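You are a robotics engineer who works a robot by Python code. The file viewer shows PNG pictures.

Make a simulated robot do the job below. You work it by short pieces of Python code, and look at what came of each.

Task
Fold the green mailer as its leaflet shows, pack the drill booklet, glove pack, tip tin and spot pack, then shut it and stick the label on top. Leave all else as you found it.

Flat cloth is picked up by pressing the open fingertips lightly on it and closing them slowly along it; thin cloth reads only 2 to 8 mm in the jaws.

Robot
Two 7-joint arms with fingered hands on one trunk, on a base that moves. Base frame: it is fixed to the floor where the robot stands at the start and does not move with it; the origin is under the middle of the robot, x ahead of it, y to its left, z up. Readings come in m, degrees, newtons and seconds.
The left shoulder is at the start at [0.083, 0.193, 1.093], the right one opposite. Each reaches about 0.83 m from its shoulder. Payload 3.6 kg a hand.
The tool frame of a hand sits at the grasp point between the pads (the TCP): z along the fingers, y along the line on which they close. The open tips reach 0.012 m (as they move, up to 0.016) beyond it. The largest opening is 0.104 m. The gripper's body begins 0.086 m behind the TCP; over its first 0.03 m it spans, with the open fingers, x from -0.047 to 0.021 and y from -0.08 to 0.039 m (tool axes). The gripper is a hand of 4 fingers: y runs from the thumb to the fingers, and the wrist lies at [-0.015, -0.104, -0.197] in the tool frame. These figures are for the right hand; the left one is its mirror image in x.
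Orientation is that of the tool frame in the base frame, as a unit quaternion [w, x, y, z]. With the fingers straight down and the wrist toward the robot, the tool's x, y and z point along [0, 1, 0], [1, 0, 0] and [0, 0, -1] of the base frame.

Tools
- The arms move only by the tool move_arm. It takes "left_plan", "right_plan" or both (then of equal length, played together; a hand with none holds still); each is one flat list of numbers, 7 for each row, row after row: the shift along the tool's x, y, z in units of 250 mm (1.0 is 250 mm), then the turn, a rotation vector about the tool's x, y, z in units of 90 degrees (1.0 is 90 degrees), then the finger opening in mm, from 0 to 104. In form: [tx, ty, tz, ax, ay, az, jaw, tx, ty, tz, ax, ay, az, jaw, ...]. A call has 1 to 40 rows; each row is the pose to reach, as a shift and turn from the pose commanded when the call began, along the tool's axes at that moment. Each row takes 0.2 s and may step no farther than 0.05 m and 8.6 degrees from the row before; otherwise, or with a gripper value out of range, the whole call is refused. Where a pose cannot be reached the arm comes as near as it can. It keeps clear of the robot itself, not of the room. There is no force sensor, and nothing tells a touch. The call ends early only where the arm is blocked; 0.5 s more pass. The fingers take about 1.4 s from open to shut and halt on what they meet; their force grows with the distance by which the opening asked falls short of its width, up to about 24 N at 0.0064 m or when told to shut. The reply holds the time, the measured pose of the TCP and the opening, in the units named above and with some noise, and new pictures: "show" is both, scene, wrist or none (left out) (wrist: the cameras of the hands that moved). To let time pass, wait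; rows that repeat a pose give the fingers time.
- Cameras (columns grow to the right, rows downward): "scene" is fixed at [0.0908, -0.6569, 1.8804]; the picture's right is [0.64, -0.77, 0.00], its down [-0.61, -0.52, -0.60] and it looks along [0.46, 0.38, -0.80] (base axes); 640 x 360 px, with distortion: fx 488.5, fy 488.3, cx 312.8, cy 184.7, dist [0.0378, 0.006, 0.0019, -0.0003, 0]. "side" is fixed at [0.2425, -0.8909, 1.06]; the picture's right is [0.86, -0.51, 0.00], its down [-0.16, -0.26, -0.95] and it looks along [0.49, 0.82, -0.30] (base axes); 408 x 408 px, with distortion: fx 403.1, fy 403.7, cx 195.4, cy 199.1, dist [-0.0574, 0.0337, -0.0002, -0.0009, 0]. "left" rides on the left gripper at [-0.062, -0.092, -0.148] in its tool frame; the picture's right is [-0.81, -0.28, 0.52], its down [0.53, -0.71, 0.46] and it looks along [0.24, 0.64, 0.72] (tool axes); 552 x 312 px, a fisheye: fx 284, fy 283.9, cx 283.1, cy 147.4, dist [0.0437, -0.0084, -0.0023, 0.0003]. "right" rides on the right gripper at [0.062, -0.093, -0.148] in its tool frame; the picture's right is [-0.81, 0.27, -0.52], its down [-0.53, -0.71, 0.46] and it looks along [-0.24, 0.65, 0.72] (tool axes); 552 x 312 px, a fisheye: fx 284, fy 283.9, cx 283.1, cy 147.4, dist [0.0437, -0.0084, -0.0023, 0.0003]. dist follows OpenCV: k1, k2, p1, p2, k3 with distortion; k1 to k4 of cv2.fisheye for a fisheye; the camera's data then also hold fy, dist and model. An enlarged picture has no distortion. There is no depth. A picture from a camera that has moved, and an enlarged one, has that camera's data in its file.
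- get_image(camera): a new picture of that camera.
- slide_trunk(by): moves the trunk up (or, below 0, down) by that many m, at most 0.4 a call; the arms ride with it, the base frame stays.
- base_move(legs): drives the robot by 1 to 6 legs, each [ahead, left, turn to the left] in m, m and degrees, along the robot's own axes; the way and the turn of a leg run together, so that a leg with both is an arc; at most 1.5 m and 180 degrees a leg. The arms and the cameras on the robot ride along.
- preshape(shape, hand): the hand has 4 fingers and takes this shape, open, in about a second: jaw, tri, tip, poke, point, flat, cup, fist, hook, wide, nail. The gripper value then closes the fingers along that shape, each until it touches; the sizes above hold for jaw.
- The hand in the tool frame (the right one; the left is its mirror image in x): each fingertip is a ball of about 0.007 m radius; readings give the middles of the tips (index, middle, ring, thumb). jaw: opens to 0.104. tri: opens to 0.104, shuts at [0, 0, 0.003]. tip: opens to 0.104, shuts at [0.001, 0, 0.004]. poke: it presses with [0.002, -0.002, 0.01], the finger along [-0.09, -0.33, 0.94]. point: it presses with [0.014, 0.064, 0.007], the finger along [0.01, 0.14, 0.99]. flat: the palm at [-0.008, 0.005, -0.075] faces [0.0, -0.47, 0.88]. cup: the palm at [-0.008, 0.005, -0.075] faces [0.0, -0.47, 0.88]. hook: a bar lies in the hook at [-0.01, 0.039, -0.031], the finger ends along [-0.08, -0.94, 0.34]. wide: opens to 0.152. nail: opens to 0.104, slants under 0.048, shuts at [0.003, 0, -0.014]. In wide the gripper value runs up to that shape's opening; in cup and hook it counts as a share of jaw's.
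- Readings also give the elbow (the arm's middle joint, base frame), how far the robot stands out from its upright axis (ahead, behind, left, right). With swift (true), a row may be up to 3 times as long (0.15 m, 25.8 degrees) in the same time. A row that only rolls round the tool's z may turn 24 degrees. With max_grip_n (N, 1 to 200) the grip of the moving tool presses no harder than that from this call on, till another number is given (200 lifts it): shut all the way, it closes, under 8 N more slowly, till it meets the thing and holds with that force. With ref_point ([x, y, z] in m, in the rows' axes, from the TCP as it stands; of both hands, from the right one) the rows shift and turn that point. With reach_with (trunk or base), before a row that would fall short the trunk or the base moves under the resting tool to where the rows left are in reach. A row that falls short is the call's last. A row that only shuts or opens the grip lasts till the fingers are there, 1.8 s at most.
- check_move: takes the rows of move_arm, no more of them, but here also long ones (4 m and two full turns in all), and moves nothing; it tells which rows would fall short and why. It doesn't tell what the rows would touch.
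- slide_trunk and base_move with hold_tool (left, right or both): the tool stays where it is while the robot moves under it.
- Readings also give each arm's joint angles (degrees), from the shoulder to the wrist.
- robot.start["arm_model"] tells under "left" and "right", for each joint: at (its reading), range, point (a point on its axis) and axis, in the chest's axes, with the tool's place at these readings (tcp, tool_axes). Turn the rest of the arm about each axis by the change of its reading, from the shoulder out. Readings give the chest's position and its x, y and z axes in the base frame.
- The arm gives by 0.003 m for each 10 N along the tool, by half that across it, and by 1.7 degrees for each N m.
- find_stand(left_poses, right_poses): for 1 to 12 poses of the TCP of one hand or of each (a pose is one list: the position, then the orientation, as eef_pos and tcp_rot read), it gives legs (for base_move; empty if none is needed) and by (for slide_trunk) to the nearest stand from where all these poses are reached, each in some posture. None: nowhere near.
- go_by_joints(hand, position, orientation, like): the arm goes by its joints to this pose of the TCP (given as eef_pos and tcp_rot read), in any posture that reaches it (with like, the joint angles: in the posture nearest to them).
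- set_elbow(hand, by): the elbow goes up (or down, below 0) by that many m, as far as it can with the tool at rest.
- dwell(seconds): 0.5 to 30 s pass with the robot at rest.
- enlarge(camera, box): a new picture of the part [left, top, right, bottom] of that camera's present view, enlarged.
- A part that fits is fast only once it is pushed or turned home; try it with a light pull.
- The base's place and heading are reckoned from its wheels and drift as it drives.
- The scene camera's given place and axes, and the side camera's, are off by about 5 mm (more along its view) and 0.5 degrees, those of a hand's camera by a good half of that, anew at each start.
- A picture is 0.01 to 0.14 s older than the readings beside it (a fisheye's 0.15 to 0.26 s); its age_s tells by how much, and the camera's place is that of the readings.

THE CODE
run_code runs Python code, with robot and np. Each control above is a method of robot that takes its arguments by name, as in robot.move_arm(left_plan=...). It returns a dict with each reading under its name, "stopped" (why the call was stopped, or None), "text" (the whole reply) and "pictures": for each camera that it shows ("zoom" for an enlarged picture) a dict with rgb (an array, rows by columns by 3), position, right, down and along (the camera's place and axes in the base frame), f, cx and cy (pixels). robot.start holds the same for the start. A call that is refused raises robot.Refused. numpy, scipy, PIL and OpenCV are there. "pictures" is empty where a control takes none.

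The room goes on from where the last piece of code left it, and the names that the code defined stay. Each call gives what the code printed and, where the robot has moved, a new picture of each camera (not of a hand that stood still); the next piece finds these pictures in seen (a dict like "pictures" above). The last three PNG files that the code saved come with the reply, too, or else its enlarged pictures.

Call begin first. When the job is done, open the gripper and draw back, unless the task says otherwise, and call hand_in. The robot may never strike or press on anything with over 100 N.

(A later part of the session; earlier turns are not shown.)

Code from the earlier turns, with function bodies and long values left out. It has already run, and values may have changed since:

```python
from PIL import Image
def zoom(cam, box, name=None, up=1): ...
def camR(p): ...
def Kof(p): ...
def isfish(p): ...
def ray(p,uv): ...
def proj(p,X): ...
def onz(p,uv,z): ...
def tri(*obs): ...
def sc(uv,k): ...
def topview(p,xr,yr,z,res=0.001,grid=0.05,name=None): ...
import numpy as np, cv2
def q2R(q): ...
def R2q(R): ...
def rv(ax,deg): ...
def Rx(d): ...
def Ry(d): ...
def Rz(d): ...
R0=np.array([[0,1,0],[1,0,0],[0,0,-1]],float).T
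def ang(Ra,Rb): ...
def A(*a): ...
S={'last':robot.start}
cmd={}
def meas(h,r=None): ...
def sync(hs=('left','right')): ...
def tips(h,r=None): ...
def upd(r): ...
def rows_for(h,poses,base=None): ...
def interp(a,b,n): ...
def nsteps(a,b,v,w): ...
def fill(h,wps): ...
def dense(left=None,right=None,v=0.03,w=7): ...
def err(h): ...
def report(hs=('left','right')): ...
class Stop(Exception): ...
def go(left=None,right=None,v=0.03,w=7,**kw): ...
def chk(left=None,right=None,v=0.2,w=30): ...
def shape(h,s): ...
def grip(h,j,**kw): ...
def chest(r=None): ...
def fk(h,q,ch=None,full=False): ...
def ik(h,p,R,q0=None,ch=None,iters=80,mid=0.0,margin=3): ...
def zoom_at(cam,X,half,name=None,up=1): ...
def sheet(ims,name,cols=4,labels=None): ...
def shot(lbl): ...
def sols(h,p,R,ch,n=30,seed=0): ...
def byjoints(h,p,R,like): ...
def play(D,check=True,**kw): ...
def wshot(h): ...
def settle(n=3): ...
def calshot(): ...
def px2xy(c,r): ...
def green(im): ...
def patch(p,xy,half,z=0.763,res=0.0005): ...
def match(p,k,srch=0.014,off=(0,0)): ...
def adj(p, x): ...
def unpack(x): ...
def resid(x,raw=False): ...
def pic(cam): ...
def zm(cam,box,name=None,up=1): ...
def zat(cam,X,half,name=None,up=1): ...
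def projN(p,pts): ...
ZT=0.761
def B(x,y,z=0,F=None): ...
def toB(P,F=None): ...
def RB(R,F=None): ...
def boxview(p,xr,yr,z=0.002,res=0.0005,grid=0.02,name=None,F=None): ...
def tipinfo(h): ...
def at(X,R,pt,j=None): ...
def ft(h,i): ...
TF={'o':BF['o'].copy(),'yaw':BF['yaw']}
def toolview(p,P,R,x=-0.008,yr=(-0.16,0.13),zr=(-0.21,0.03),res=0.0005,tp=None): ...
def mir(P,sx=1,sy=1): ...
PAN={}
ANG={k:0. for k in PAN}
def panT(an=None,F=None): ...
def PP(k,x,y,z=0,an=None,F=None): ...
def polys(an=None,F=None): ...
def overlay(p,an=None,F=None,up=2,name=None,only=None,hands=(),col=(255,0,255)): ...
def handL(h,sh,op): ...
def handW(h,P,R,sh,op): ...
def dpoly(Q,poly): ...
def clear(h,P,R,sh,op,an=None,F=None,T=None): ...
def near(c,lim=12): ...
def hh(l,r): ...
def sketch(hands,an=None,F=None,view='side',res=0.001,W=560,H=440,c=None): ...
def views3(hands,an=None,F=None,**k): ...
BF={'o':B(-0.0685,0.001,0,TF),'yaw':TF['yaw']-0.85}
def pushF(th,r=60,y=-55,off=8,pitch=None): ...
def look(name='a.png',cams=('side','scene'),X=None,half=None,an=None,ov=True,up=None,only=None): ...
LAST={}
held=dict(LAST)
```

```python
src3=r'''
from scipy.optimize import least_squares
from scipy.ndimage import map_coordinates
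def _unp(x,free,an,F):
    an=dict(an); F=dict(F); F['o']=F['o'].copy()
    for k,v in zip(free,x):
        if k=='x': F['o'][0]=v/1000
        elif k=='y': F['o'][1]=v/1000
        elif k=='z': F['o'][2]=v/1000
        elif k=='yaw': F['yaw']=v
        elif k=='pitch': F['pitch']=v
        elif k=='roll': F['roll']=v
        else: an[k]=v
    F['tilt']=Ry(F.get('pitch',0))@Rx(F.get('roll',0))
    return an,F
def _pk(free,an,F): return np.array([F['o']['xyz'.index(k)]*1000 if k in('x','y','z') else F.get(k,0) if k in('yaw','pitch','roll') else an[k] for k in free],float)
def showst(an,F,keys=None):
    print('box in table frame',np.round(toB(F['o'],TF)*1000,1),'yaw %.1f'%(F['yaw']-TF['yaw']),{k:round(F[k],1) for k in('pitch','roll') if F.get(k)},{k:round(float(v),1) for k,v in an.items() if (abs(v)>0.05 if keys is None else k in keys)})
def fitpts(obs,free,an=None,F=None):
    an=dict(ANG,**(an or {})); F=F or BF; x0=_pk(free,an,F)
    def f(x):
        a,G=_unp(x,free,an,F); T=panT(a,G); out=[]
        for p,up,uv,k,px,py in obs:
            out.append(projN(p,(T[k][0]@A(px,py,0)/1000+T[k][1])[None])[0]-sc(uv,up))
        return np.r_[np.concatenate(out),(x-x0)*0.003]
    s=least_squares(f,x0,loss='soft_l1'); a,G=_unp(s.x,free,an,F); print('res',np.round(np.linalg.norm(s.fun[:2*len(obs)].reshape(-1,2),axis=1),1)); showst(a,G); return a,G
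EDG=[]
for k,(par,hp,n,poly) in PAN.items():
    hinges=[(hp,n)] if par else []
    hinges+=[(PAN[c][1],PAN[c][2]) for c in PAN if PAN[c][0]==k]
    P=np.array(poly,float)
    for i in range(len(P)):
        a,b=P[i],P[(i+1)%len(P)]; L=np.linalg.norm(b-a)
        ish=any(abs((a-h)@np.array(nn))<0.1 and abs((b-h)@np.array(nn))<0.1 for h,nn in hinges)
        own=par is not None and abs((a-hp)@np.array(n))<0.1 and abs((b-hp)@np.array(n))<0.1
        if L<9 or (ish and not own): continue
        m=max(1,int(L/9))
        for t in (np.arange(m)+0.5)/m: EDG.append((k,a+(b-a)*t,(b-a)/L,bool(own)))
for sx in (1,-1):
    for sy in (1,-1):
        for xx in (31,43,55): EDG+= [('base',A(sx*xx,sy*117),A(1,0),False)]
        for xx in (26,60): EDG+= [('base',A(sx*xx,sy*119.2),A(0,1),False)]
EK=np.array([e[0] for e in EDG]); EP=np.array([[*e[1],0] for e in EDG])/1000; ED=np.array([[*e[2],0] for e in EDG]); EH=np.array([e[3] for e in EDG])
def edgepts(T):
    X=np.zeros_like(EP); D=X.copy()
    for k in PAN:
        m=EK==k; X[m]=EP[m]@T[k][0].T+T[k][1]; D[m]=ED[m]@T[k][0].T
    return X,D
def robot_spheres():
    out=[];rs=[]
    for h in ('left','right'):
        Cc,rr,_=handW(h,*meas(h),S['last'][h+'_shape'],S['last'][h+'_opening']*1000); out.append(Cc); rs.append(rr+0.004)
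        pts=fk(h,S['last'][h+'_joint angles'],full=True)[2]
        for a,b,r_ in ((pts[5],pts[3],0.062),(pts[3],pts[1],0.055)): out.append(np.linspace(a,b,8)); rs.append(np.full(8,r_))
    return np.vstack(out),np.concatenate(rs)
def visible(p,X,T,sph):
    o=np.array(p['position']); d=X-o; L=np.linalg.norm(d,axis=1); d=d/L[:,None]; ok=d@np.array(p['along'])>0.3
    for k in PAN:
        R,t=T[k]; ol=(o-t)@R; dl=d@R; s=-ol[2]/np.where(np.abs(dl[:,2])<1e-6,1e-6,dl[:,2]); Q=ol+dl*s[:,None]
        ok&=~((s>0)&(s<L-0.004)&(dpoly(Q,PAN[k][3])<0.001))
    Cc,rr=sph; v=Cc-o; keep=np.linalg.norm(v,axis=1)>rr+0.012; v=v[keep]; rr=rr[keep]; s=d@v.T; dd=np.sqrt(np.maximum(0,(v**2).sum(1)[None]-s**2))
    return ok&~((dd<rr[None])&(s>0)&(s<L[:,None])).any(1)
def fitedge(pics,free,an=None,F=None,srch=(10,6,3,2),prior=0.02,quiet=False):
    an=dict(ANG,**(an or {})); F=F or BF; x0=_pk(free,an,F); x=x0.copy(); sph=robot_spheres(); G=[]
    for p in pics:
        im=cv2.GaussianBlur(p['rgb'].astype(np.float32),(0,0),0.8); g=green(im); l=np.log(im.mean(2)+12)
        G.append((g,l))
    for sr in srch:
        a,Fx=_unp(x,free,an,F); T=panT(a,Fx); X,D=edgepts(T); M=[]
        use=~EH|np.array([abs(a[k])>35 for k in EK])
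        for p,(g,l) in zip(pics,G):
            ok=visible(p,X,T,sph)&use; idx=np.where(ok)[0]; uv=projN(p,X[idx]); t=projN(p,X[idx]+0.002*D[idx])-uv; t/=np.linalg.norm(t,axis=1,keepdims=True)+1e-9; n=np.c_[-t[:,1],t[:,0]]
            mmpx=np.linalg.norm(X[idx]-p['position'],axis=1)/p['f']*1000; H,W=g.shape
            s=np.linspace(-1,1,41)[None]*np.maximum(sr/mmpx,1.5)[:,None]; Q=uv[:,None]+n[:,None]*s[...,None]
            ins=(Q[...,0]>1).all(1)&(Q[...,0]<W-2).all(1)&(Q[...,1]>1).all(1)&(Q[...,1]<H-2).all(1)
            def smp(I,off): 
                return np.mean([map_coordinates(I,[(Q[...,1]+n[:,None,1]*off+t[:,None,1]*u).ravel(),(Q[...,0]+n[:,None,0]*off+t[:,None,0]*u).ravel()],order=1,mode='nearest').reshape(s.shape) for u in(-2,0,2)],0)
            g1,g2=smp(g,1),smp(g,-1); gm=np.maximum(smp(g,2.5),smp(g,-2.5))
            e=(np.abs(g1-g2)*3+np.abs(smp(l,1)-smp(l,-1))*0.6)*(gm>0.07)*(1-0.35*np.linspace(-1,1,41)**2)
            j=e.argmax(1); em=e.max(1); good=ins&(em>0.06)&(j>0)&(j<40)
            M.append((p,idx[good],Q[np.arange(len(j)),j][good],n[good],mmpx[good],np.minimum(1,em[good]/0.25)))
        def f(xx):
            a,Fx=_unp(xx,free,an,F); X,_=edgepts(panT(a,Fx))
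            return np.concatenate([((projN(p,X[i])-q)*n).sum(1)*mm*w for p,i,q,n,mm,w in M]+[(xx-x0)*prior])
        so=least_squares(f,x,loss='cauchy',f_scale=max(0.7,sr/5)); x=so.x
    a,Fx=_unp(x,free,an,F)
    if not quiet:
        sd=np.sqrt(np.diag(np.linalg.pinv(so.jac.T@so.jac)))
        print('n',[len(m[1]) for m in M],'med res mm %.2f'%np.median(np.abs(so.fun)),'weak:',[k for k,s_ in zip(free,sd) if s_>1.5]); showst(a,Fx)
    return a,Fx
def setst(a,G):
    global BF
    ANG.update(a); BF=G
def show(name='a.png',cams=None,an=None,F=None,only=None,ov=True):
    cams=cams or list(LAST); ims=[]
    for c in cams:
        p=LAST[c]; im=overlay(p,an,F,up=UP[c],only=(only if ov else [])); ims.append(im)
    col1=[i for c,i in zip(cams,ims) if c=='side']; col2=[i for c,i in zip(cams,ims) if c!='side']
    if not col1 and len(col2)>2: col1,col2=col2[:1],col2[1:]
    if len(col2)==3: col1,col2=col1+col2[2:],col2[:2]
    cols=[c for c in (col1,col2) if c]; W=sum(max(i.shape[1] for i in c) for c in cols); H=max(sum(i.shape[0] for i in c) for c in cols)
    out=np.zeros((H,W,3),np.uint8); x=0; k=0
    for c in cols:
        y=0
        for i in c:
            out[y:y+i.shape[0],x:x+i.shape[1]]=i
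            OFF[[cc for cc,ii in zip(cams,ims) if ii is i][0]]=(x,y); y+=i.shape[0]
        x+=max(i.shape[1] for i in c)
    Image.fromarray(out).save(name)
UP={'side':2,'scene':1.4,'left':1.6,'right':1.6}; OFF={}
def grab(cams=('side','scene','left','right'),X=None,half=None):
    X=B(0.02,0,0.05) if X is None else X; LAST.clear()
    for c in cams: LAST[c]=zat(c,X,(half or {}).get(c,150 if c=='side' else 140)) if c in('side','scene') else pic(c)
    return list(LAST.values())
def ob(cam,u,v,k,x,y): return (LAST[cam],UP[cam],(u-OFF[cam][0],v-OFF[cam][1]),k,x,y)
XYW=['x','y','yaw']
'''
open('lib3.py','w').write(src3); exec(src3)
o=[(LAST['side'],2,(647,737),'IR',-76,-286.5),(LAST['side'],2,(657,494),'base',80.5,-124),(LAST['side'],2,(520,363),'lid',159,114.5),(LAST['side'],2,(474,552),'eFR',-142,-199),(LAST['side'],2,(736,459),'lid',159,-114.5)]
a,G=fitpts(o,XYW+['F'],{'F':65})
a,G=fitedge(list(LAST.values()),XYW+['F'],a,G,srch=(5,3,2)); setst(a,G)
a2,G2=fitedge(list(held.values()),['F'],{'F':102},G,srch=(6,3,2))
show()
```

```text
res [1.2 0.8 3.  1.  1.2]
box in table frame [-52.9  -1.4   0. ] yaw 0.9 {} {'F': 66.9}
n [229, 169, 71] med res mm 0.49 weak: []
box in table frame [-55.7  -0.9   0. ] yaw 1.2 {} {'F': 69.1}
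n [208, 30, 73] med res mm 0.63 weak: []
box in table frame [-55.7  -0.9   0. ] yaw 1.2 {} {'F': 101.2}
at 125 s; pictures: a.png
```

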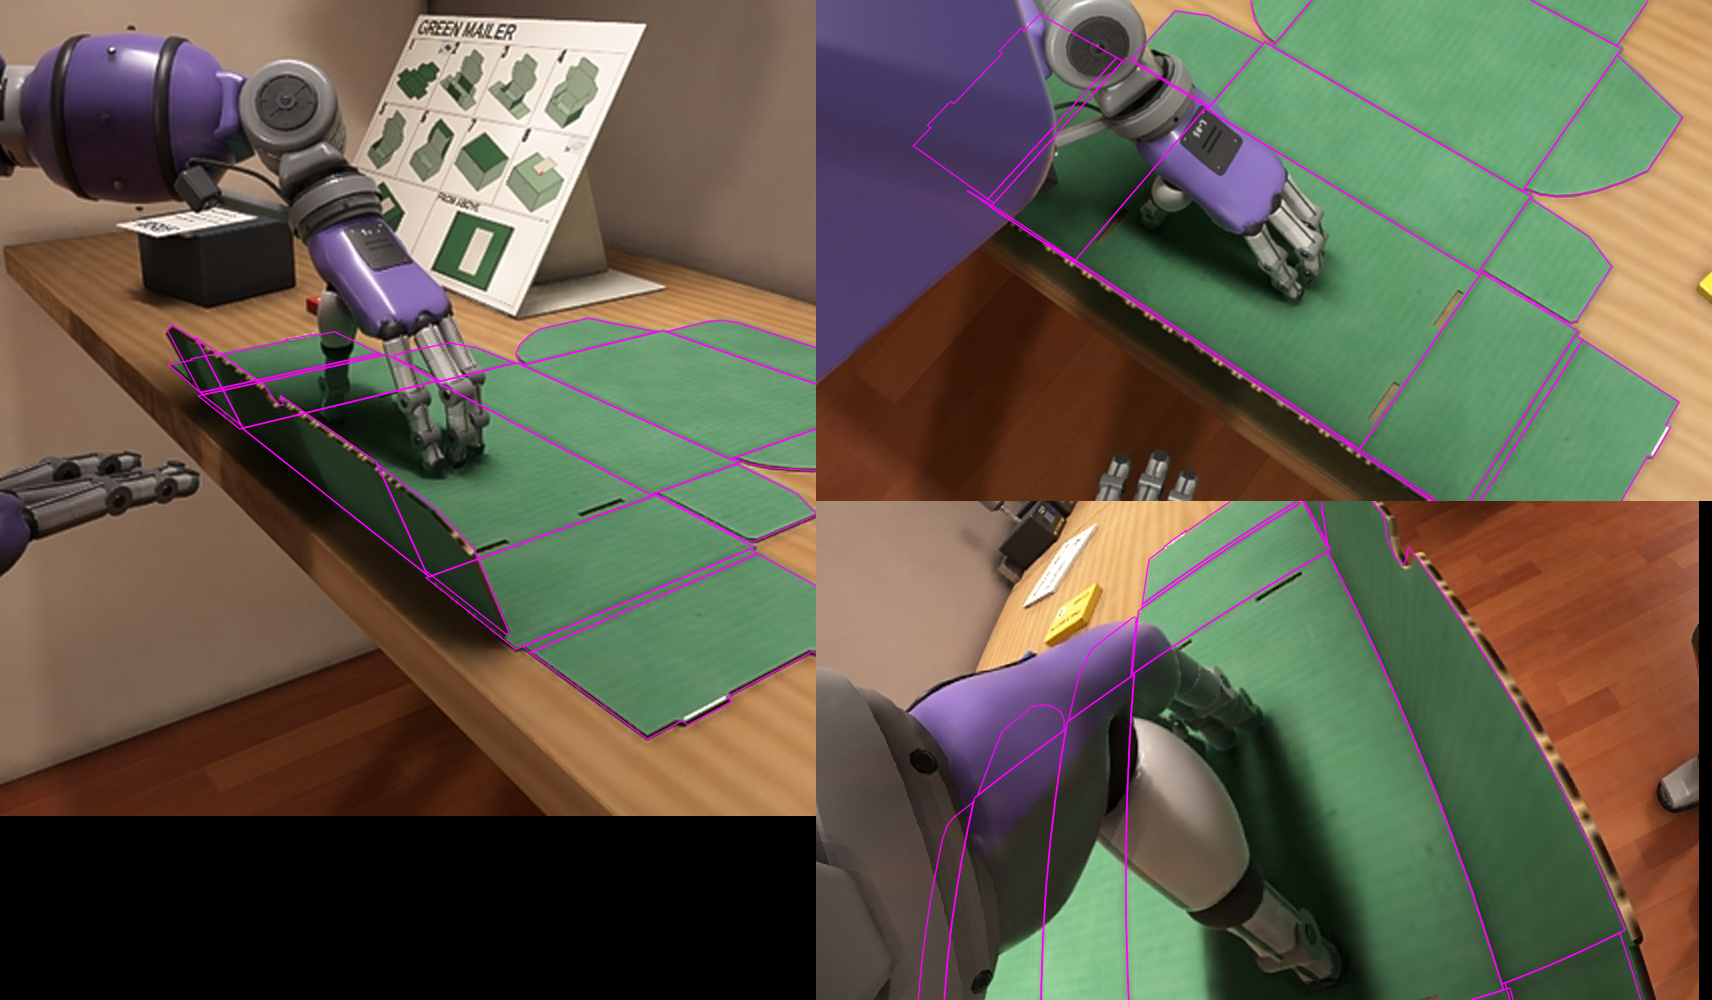

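```python
RL=RB(Rz(-85)@R0)
go(left=[(cmd['left'][0]+[0,0,0.015],),(B(0.005,0.02,0.022),RL)],v=0.008)
go(left=[(B(0.005,0.02,0.007),RL)],v=0.003)
go(right=[pushF(th,r=63,y=-25,off=8) for th in (60,70,80,90,100,110,120)],v=0.006)
a,G=fitedge(grab(),XYW+['F'],{'F':118}); print('held')
go(right=[pushF(th,r=63,y=-25,off=8) for th in (110,100,90,80,70)],v=0.01)
a,G=fitedge(grab(),XYW+['F'],{'F':86},G); setst(a,G); show()
```

```text
L p [ 0.5385 -0.2793  0.7823] err mm [ 0.3 -0.4 -0.7] deg [-0.1 -0.   0.5] open 0.0989 q [ 65  14 -47  64  69 -67 -59] elb [ 0.27 -0.05  1.01]
L p [ 0.5399 -0.279   0.773 ] err mm [ 1.7 -0.1  5. ] deg [-0.9 -0.4  0.4] open 0.098 q [ 65  13 -47  60  70 -65 -62] elb [ 0.27 -0.06  1.01]
R p [ 0.3862 -0.366   0.7967] err mm [-1.2 -0.2 -0.5] deg [-0.2 -0.1  0.4] open 0.0958 q [ 27  36 -47 125   4 -64  36] elb [ 0.13 -0.68  0.97]
n [197, 165, 52, 54] med res mm 0.51 weak: []
box in table frame [-53.9  -1.2   0. ] yaw 1.0 {} {'F': 117.9}
held
R p [ 0.3496 -0.3643  0.7601] err mm [ 1.8 -0.8  0.1] deg [ 0.  -0.3  0.1] open 0.0958 q [  1  33 -38 119 -38 -29  55] elb [ 0.01 -0.67  0.97]
n [225, 184, 57, 54] med res mm 0.49 weak: []
box in table frame [-53.5  -0.9   0. ] yaw 0.9 {} {'F': 76.4}
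at 136 s; pictures: scene, right, left, side, a.png
```

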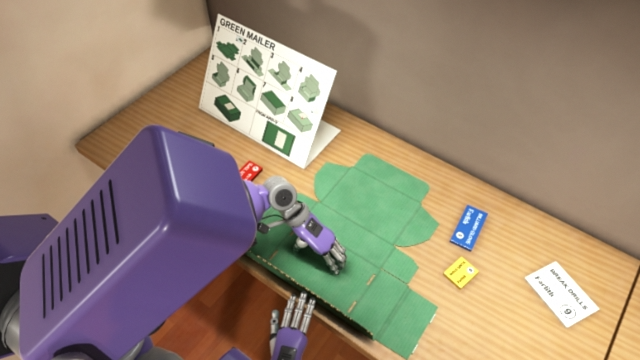

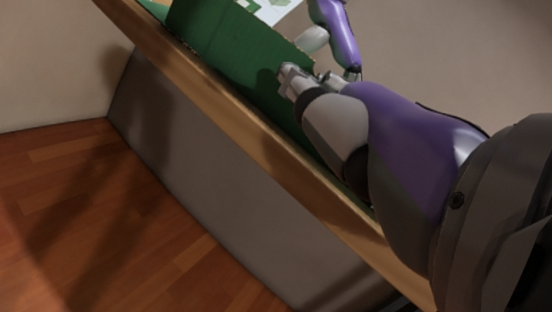

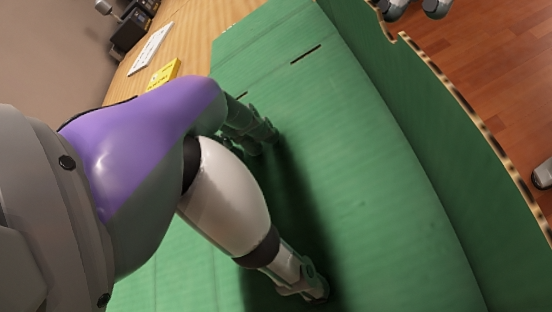

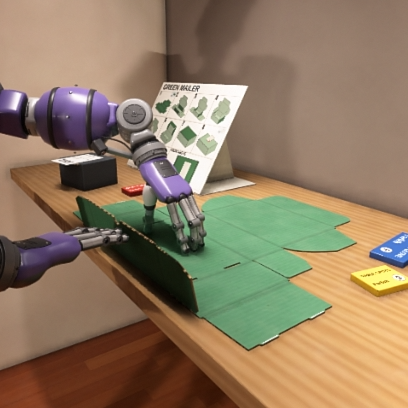

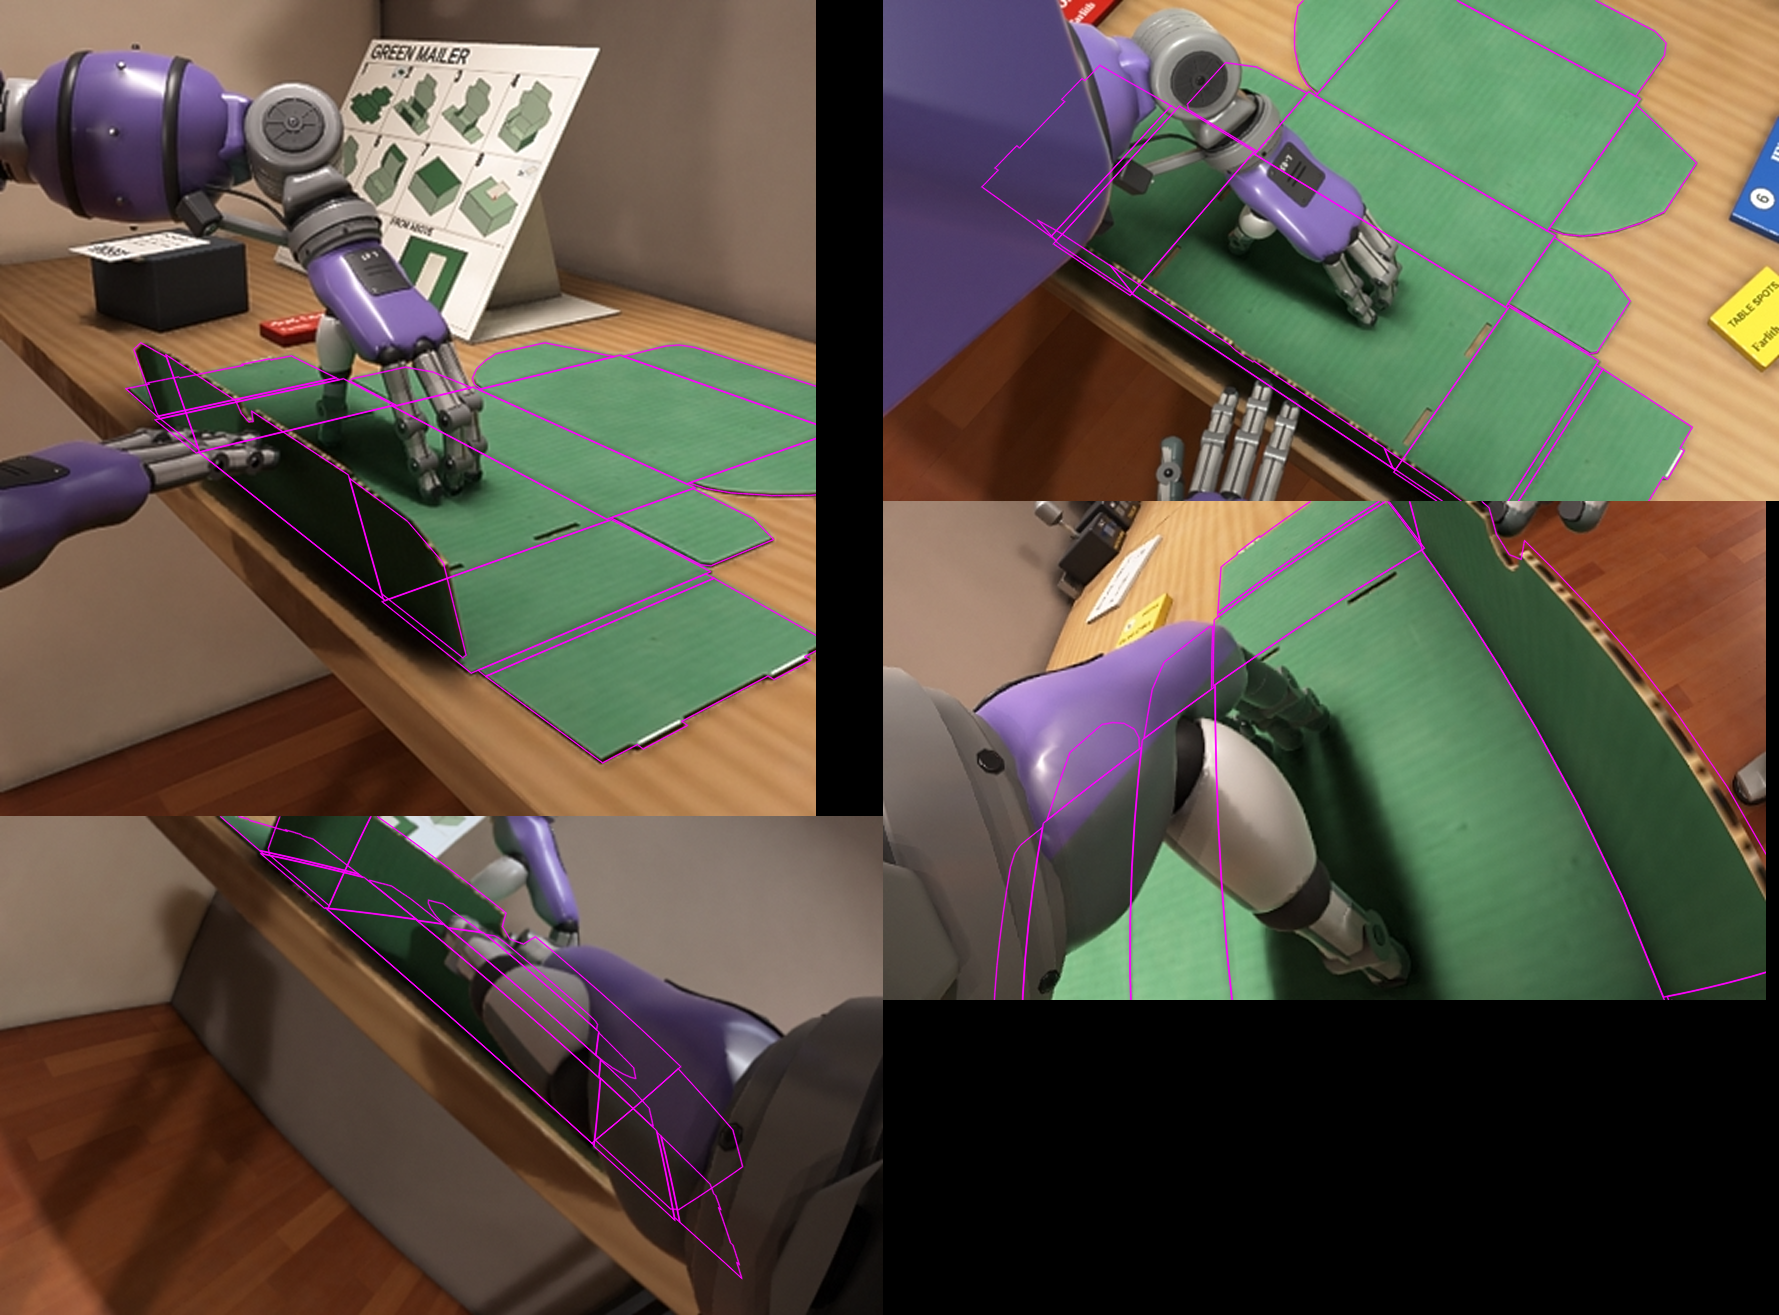

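```python
RL=RB(Rz(-85)@R0)
go(left=[(cmd['left'][0]+[0,0,0.015],),(B(0.028,0.02,0.022),RL)],v=0.008)
go(left=[(B(0.028,0.02,0.007),RL)],v=0.003)
P,R,_=pushF(141,r=63,y=-25,pitch=3); print(near(clear('left',*cmd['left'],'jaw',100,{'F':142})),hh((*cmd['left'],'jaw',100),(P,R,'flat',0)),near(clear('right',P,R,'flat',0,{'F':141})))
go(right=[pushF(th,r=63,y=-25,off=8) for th in (80,90,100,110,120,130)]+[pushF(141,r=63,y=-25,pitch=3)],v=0.006)
a,G=fitedge(grab(),XYW+['F'],{'F':139}); print('held'); show('b.png')
go(right=[pushF(th,r=63,y=-25,off=8) for th in (130,120,110,100,90,80,70)],v=0.01)
a,G=fitedge(grab(),XYW+['F'],{'F':86},G); setst(a,G); show()
```

```text
L p [ 0.5645 -0.2758  0.7844] err mm [1.1 1.  1.4] deg [ 0.  -0.1 -0.1] open 0.0989 q [ 70  10 -46  52  71 -67 -65] elb [ 0.29 -0.08  1.03]
L p [ 0.565  -0.2764  0.7731] err mm [1.6 0.4 5.1] deg [-0.8 -0.5  0.1] open 0.0981 q [ 69   9 -46  49  72 -65 -69] elb [ 0.29 -0.08  1.02]
base:-6(m2) table:-4(m2) (43, 'i0', 'm2') F:-0(m2)
R p [ 0.4052 -0.3644  0.8   ] err mm [-1.5  0.   2.6] deg [-0.  -0.3  0.6] open 0.0958 q [ 35  34 -47 121  14 -73  34] elb [ 0.17 -0.66  0.97]
n [193, 169, 48, 49] med res mm 0.56 weak: []
box in table frame [-49.4  -0.8   0. ] yaw 0.5 {} {'F': 131.9}
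held
R p [ 0.3516 -0.3615  0.76  ] err mm [1.8 1.1 0. ] deg [-0.   0.1 -0. ] open 0.0958 q [  2  34 -40 118 -38 -30  56] elb [ 0.02 -0.67  0.96]
n [219, 181, 59, 47] med res mm 0.40 weak: []
box in table frame [-48.4  -0.4   0. ] yaw 0.4 {} {'F': 88.2}
at 146 s; pictures: scene, left, side, b.png, a.png
```

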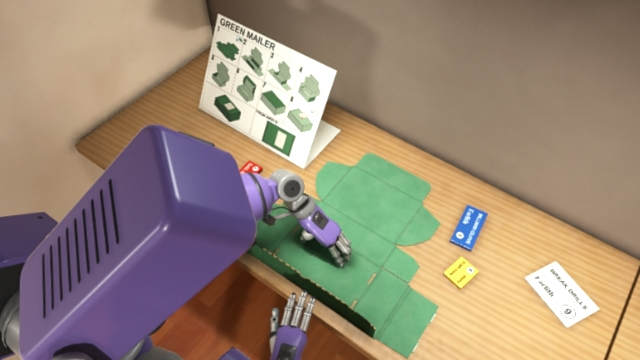

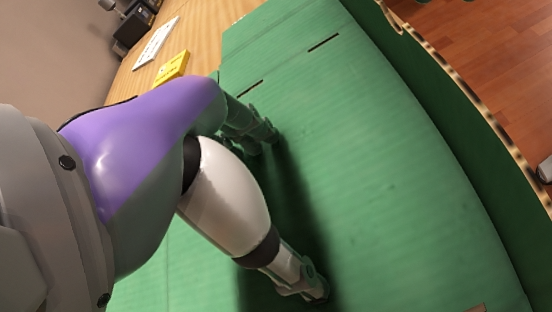

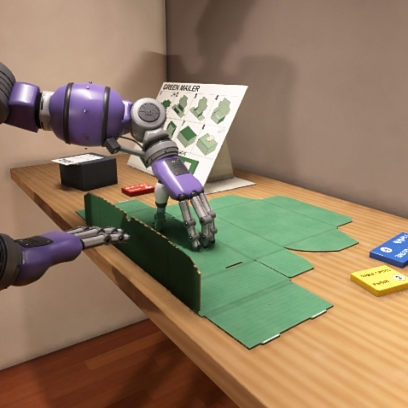

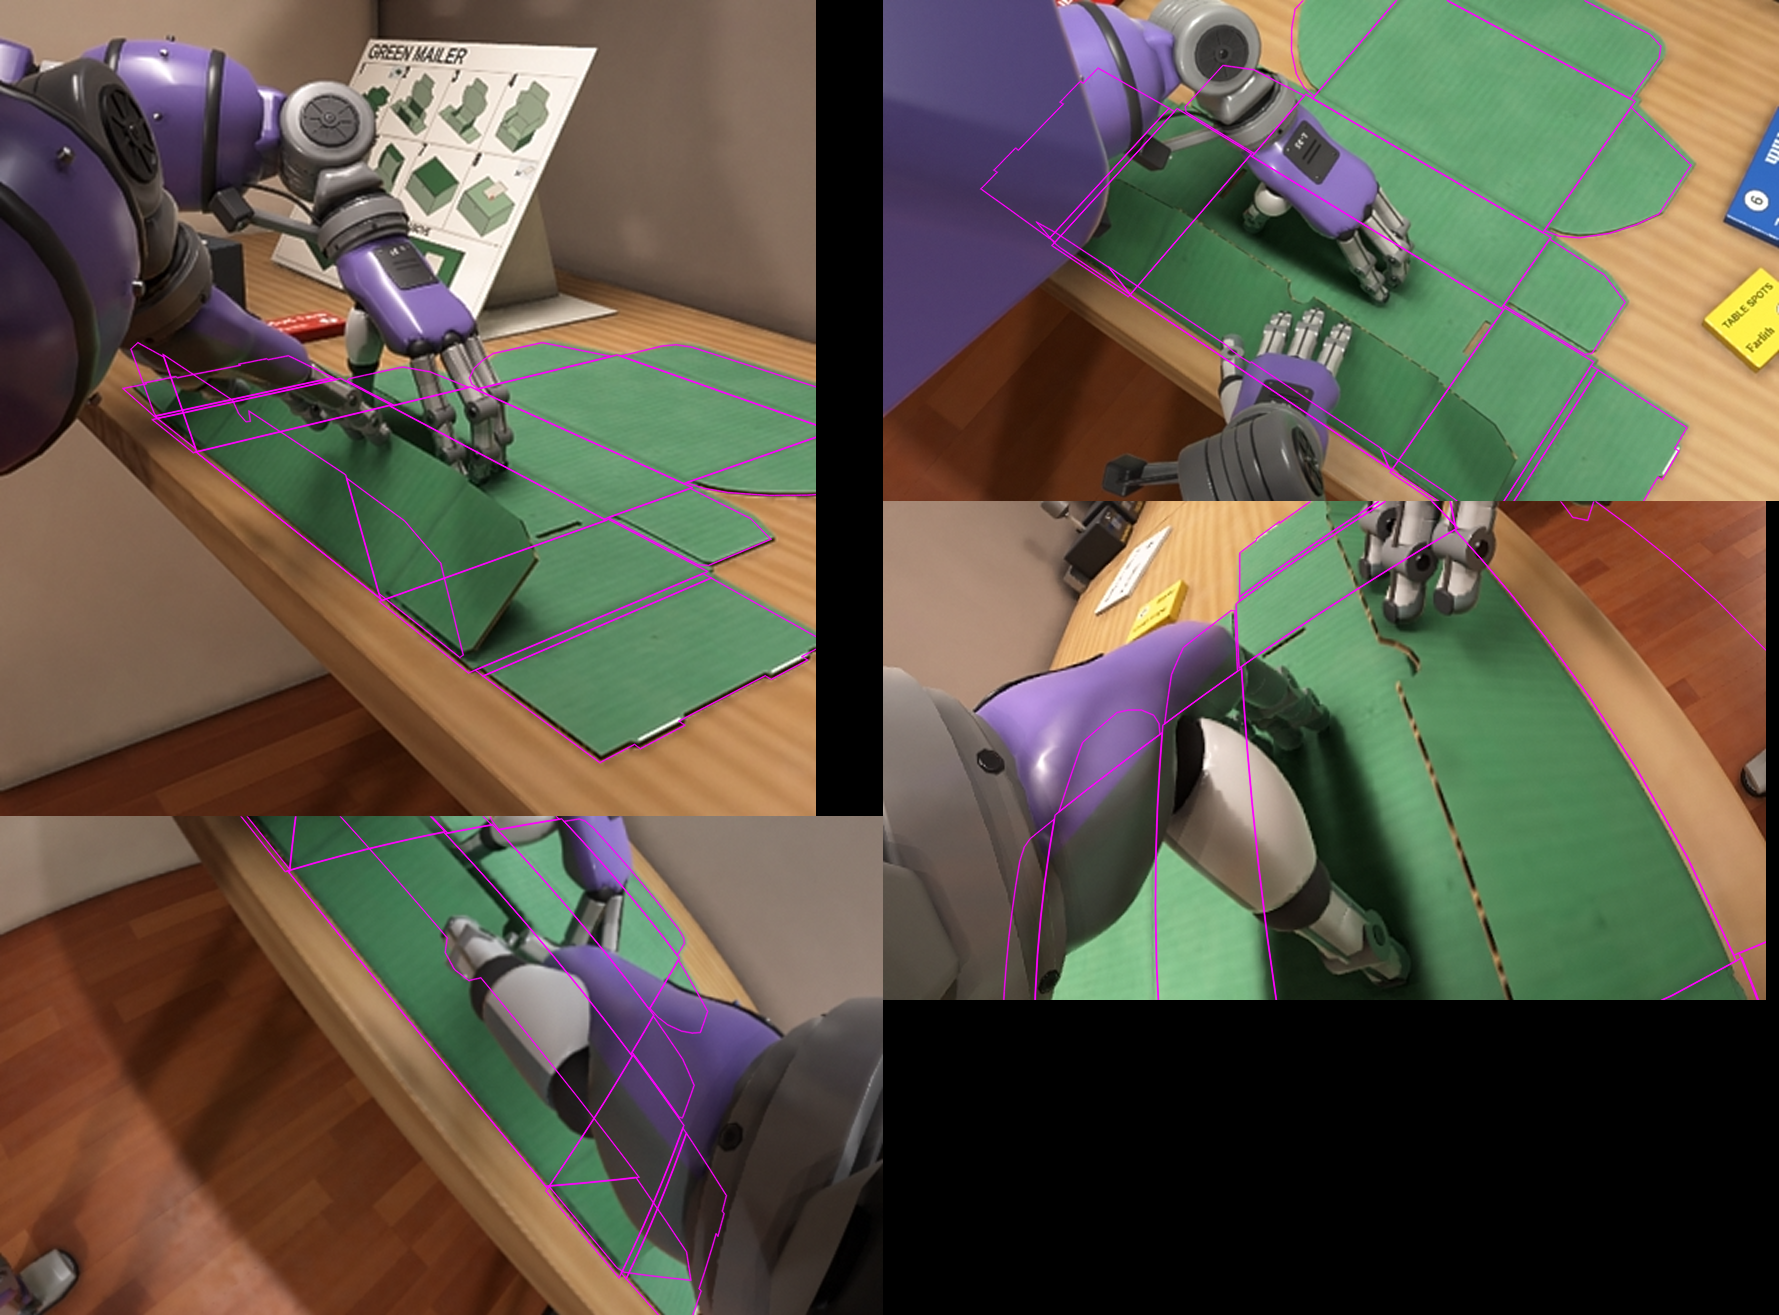

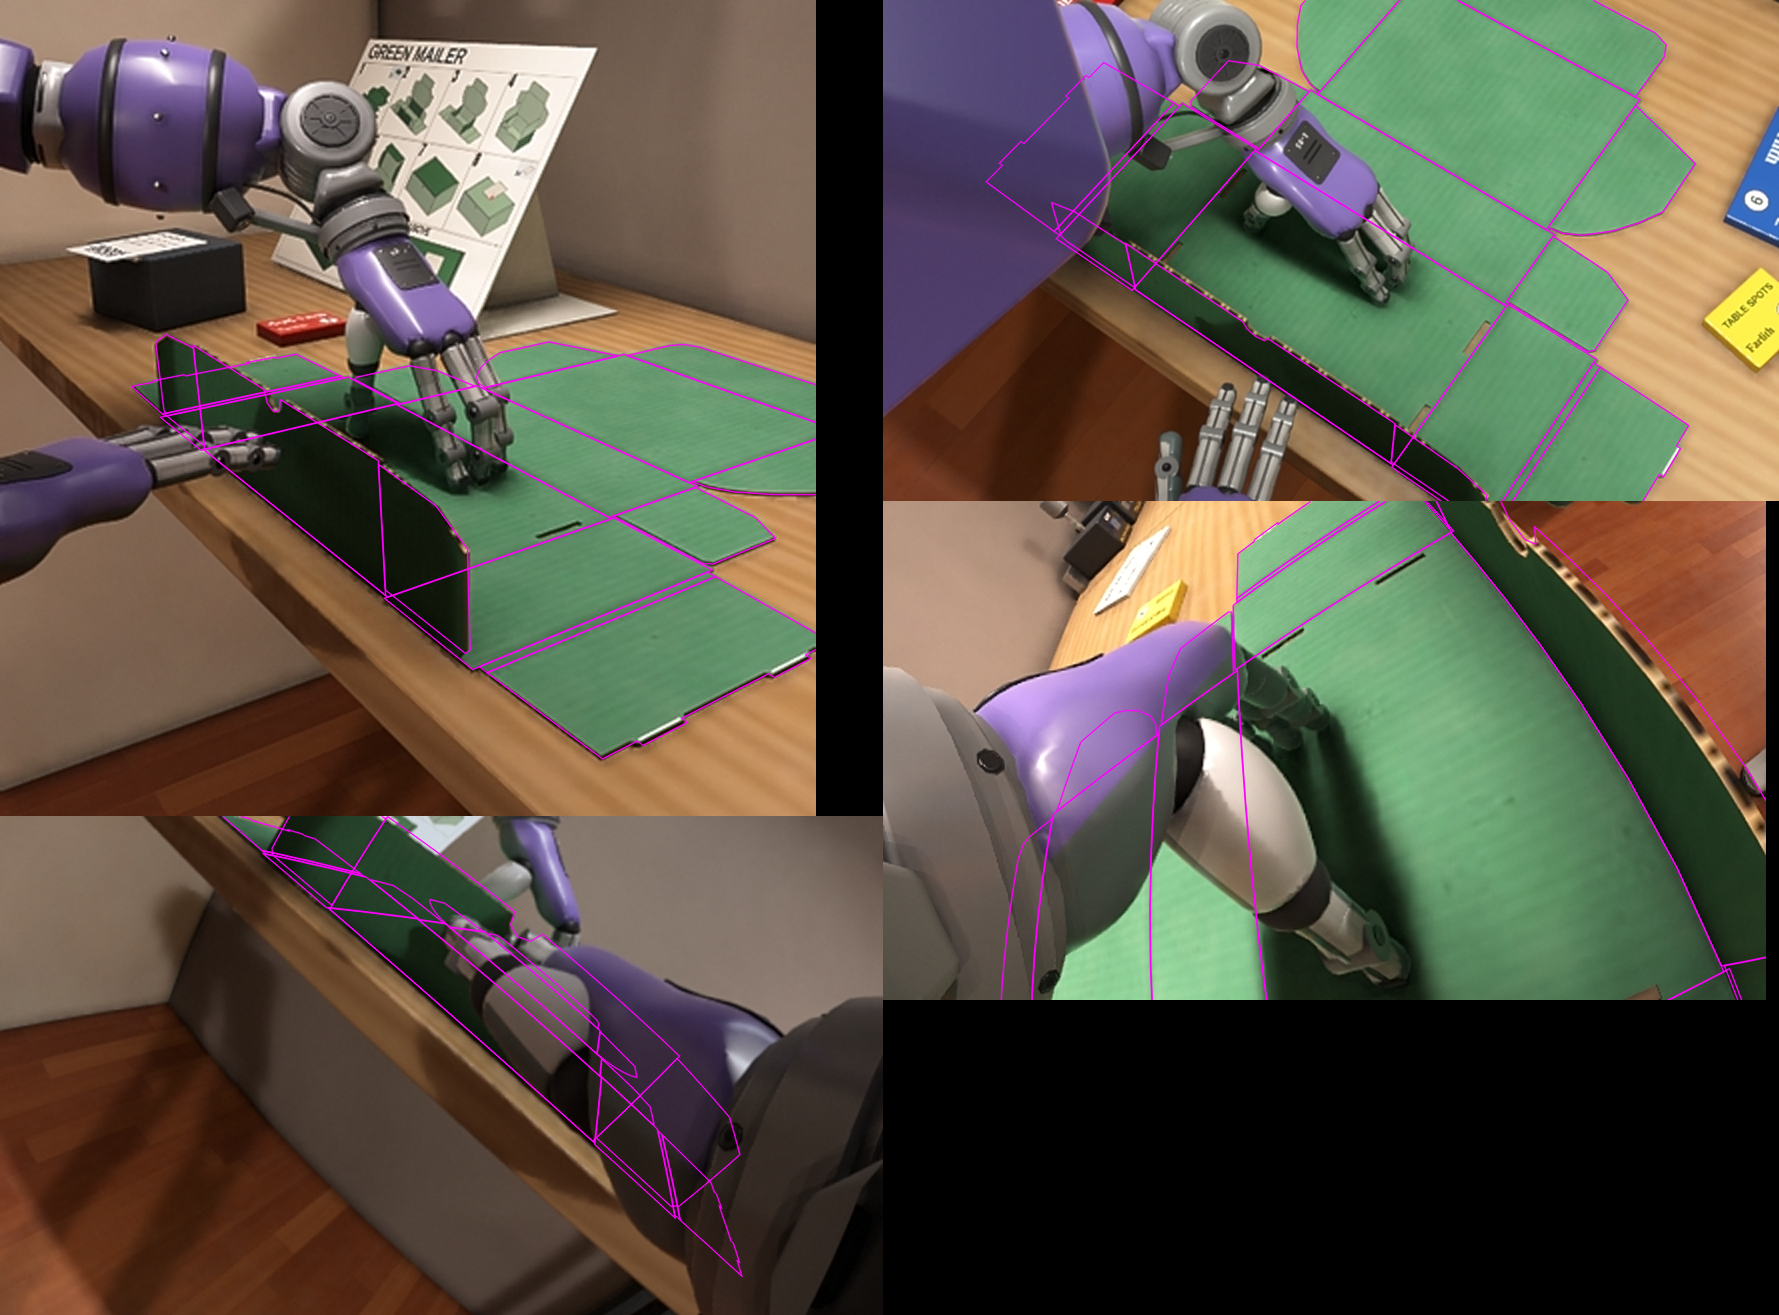

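```python
go(right=[(cmd['right'][0]+[-0.05,-0.02,0.02],),(TF['o']+A(-0.20,-0.22,0.17),RB(Rz(30)@Ry(-15)@R0,TF))],v=0.03)
RL=RB(Ry(12)@Rz(-92)@R0)
for x in np.arange(-0.05,-0.08,-0.004): print(round(x,3),near(clear('left',B(x,0,0.024),RL,'jaw',100),8))
```

```text
R p [ 0.3892 -0.5119  0.9319] err mm [-1.3  2.6  0.9] deg [-0.1  0.1 -0.1] open 0.0958 q [  3  97 -19 142   1 -26  77] elb [ 0.14 -0.82  1.25]
-0.05 
-0.054 
-0.058 F:7(i2)
-0.062 F:3(i2)
-0.066 F:-1(i2)
-0.07 F:-5(i2)
-0.074 F:-8(i2)
-0.078 F:-9(i1)
at 148 s; pictures: scene, right, side
```

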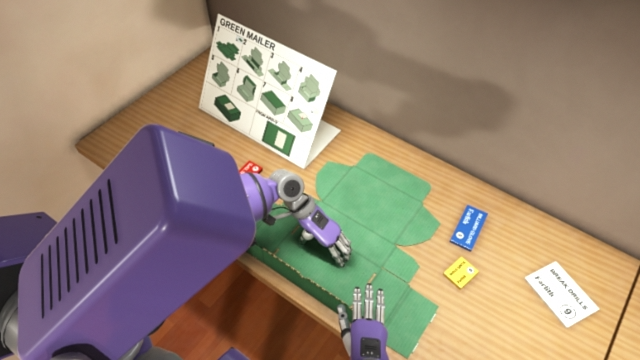

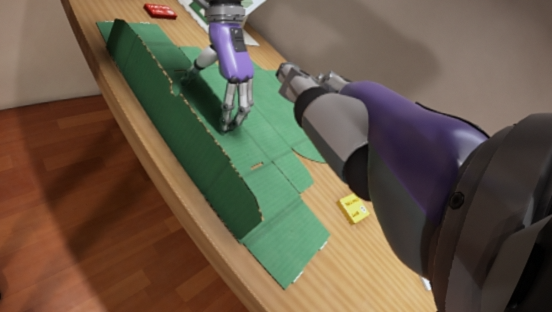

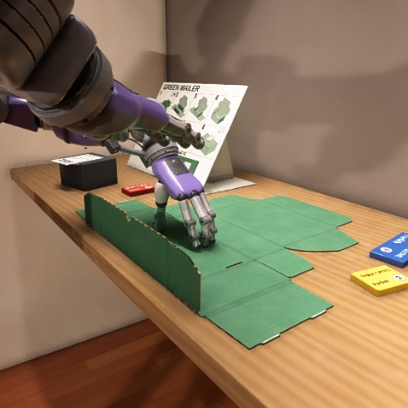

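```python
go(left=[(cmd['left'][0]+[0,0,0.02],),(B(-0.045,0,0.026),RL)],v=0.012)
go(left=[(B(-0.065,0,0.024),RL),(B(-0.131,0,0.024),RL)],v=0.005)
G=dict(BF); G['o']=B(-0.066,0,0)
go(left=[(B(-0.10,0,0.035),RL)],v=0.01)
a,G=fitedge(grab(),XYW+['F'],None,G); setst(a,G); show()
```

```text
L p [ 0.4979 -0.3035  0.787 ] err mm [ 0.5 -1.9  0. ] deg [ 0.2 -0.1  0.1] open 0.0985 q [ 68  10 -49  56  77 -77 -62] elb [ 0.28 -0.08  1.02]
L p [ 0.414  -0.3082  0.7839] err mm [ 2.4 -0.1 -1.1] deg [ 0.1 -0.1  0.1] open 0.0972 q [ 56  19 -50  83  72 -76 -48] elb [ 0.23 -0.03  0.98]
L p [ 0.4439 -0.3067  0.7981] err mm [ 1.4 -1.   2.1] deg [ 0.1 -0.   0.1] open 0.0954 q [ 60  17 -49  77  74 -78 -51] elb [ 0.25 -0.04  1.  ]
n [249, 166, 78, 230] med res mm 0.50 weak: []
box in table frame [-107.3   -4.     0. ] yaw -3.0 {} {'F': 87.0}
at 156 s; pictures: scene, left, side, a.png
```

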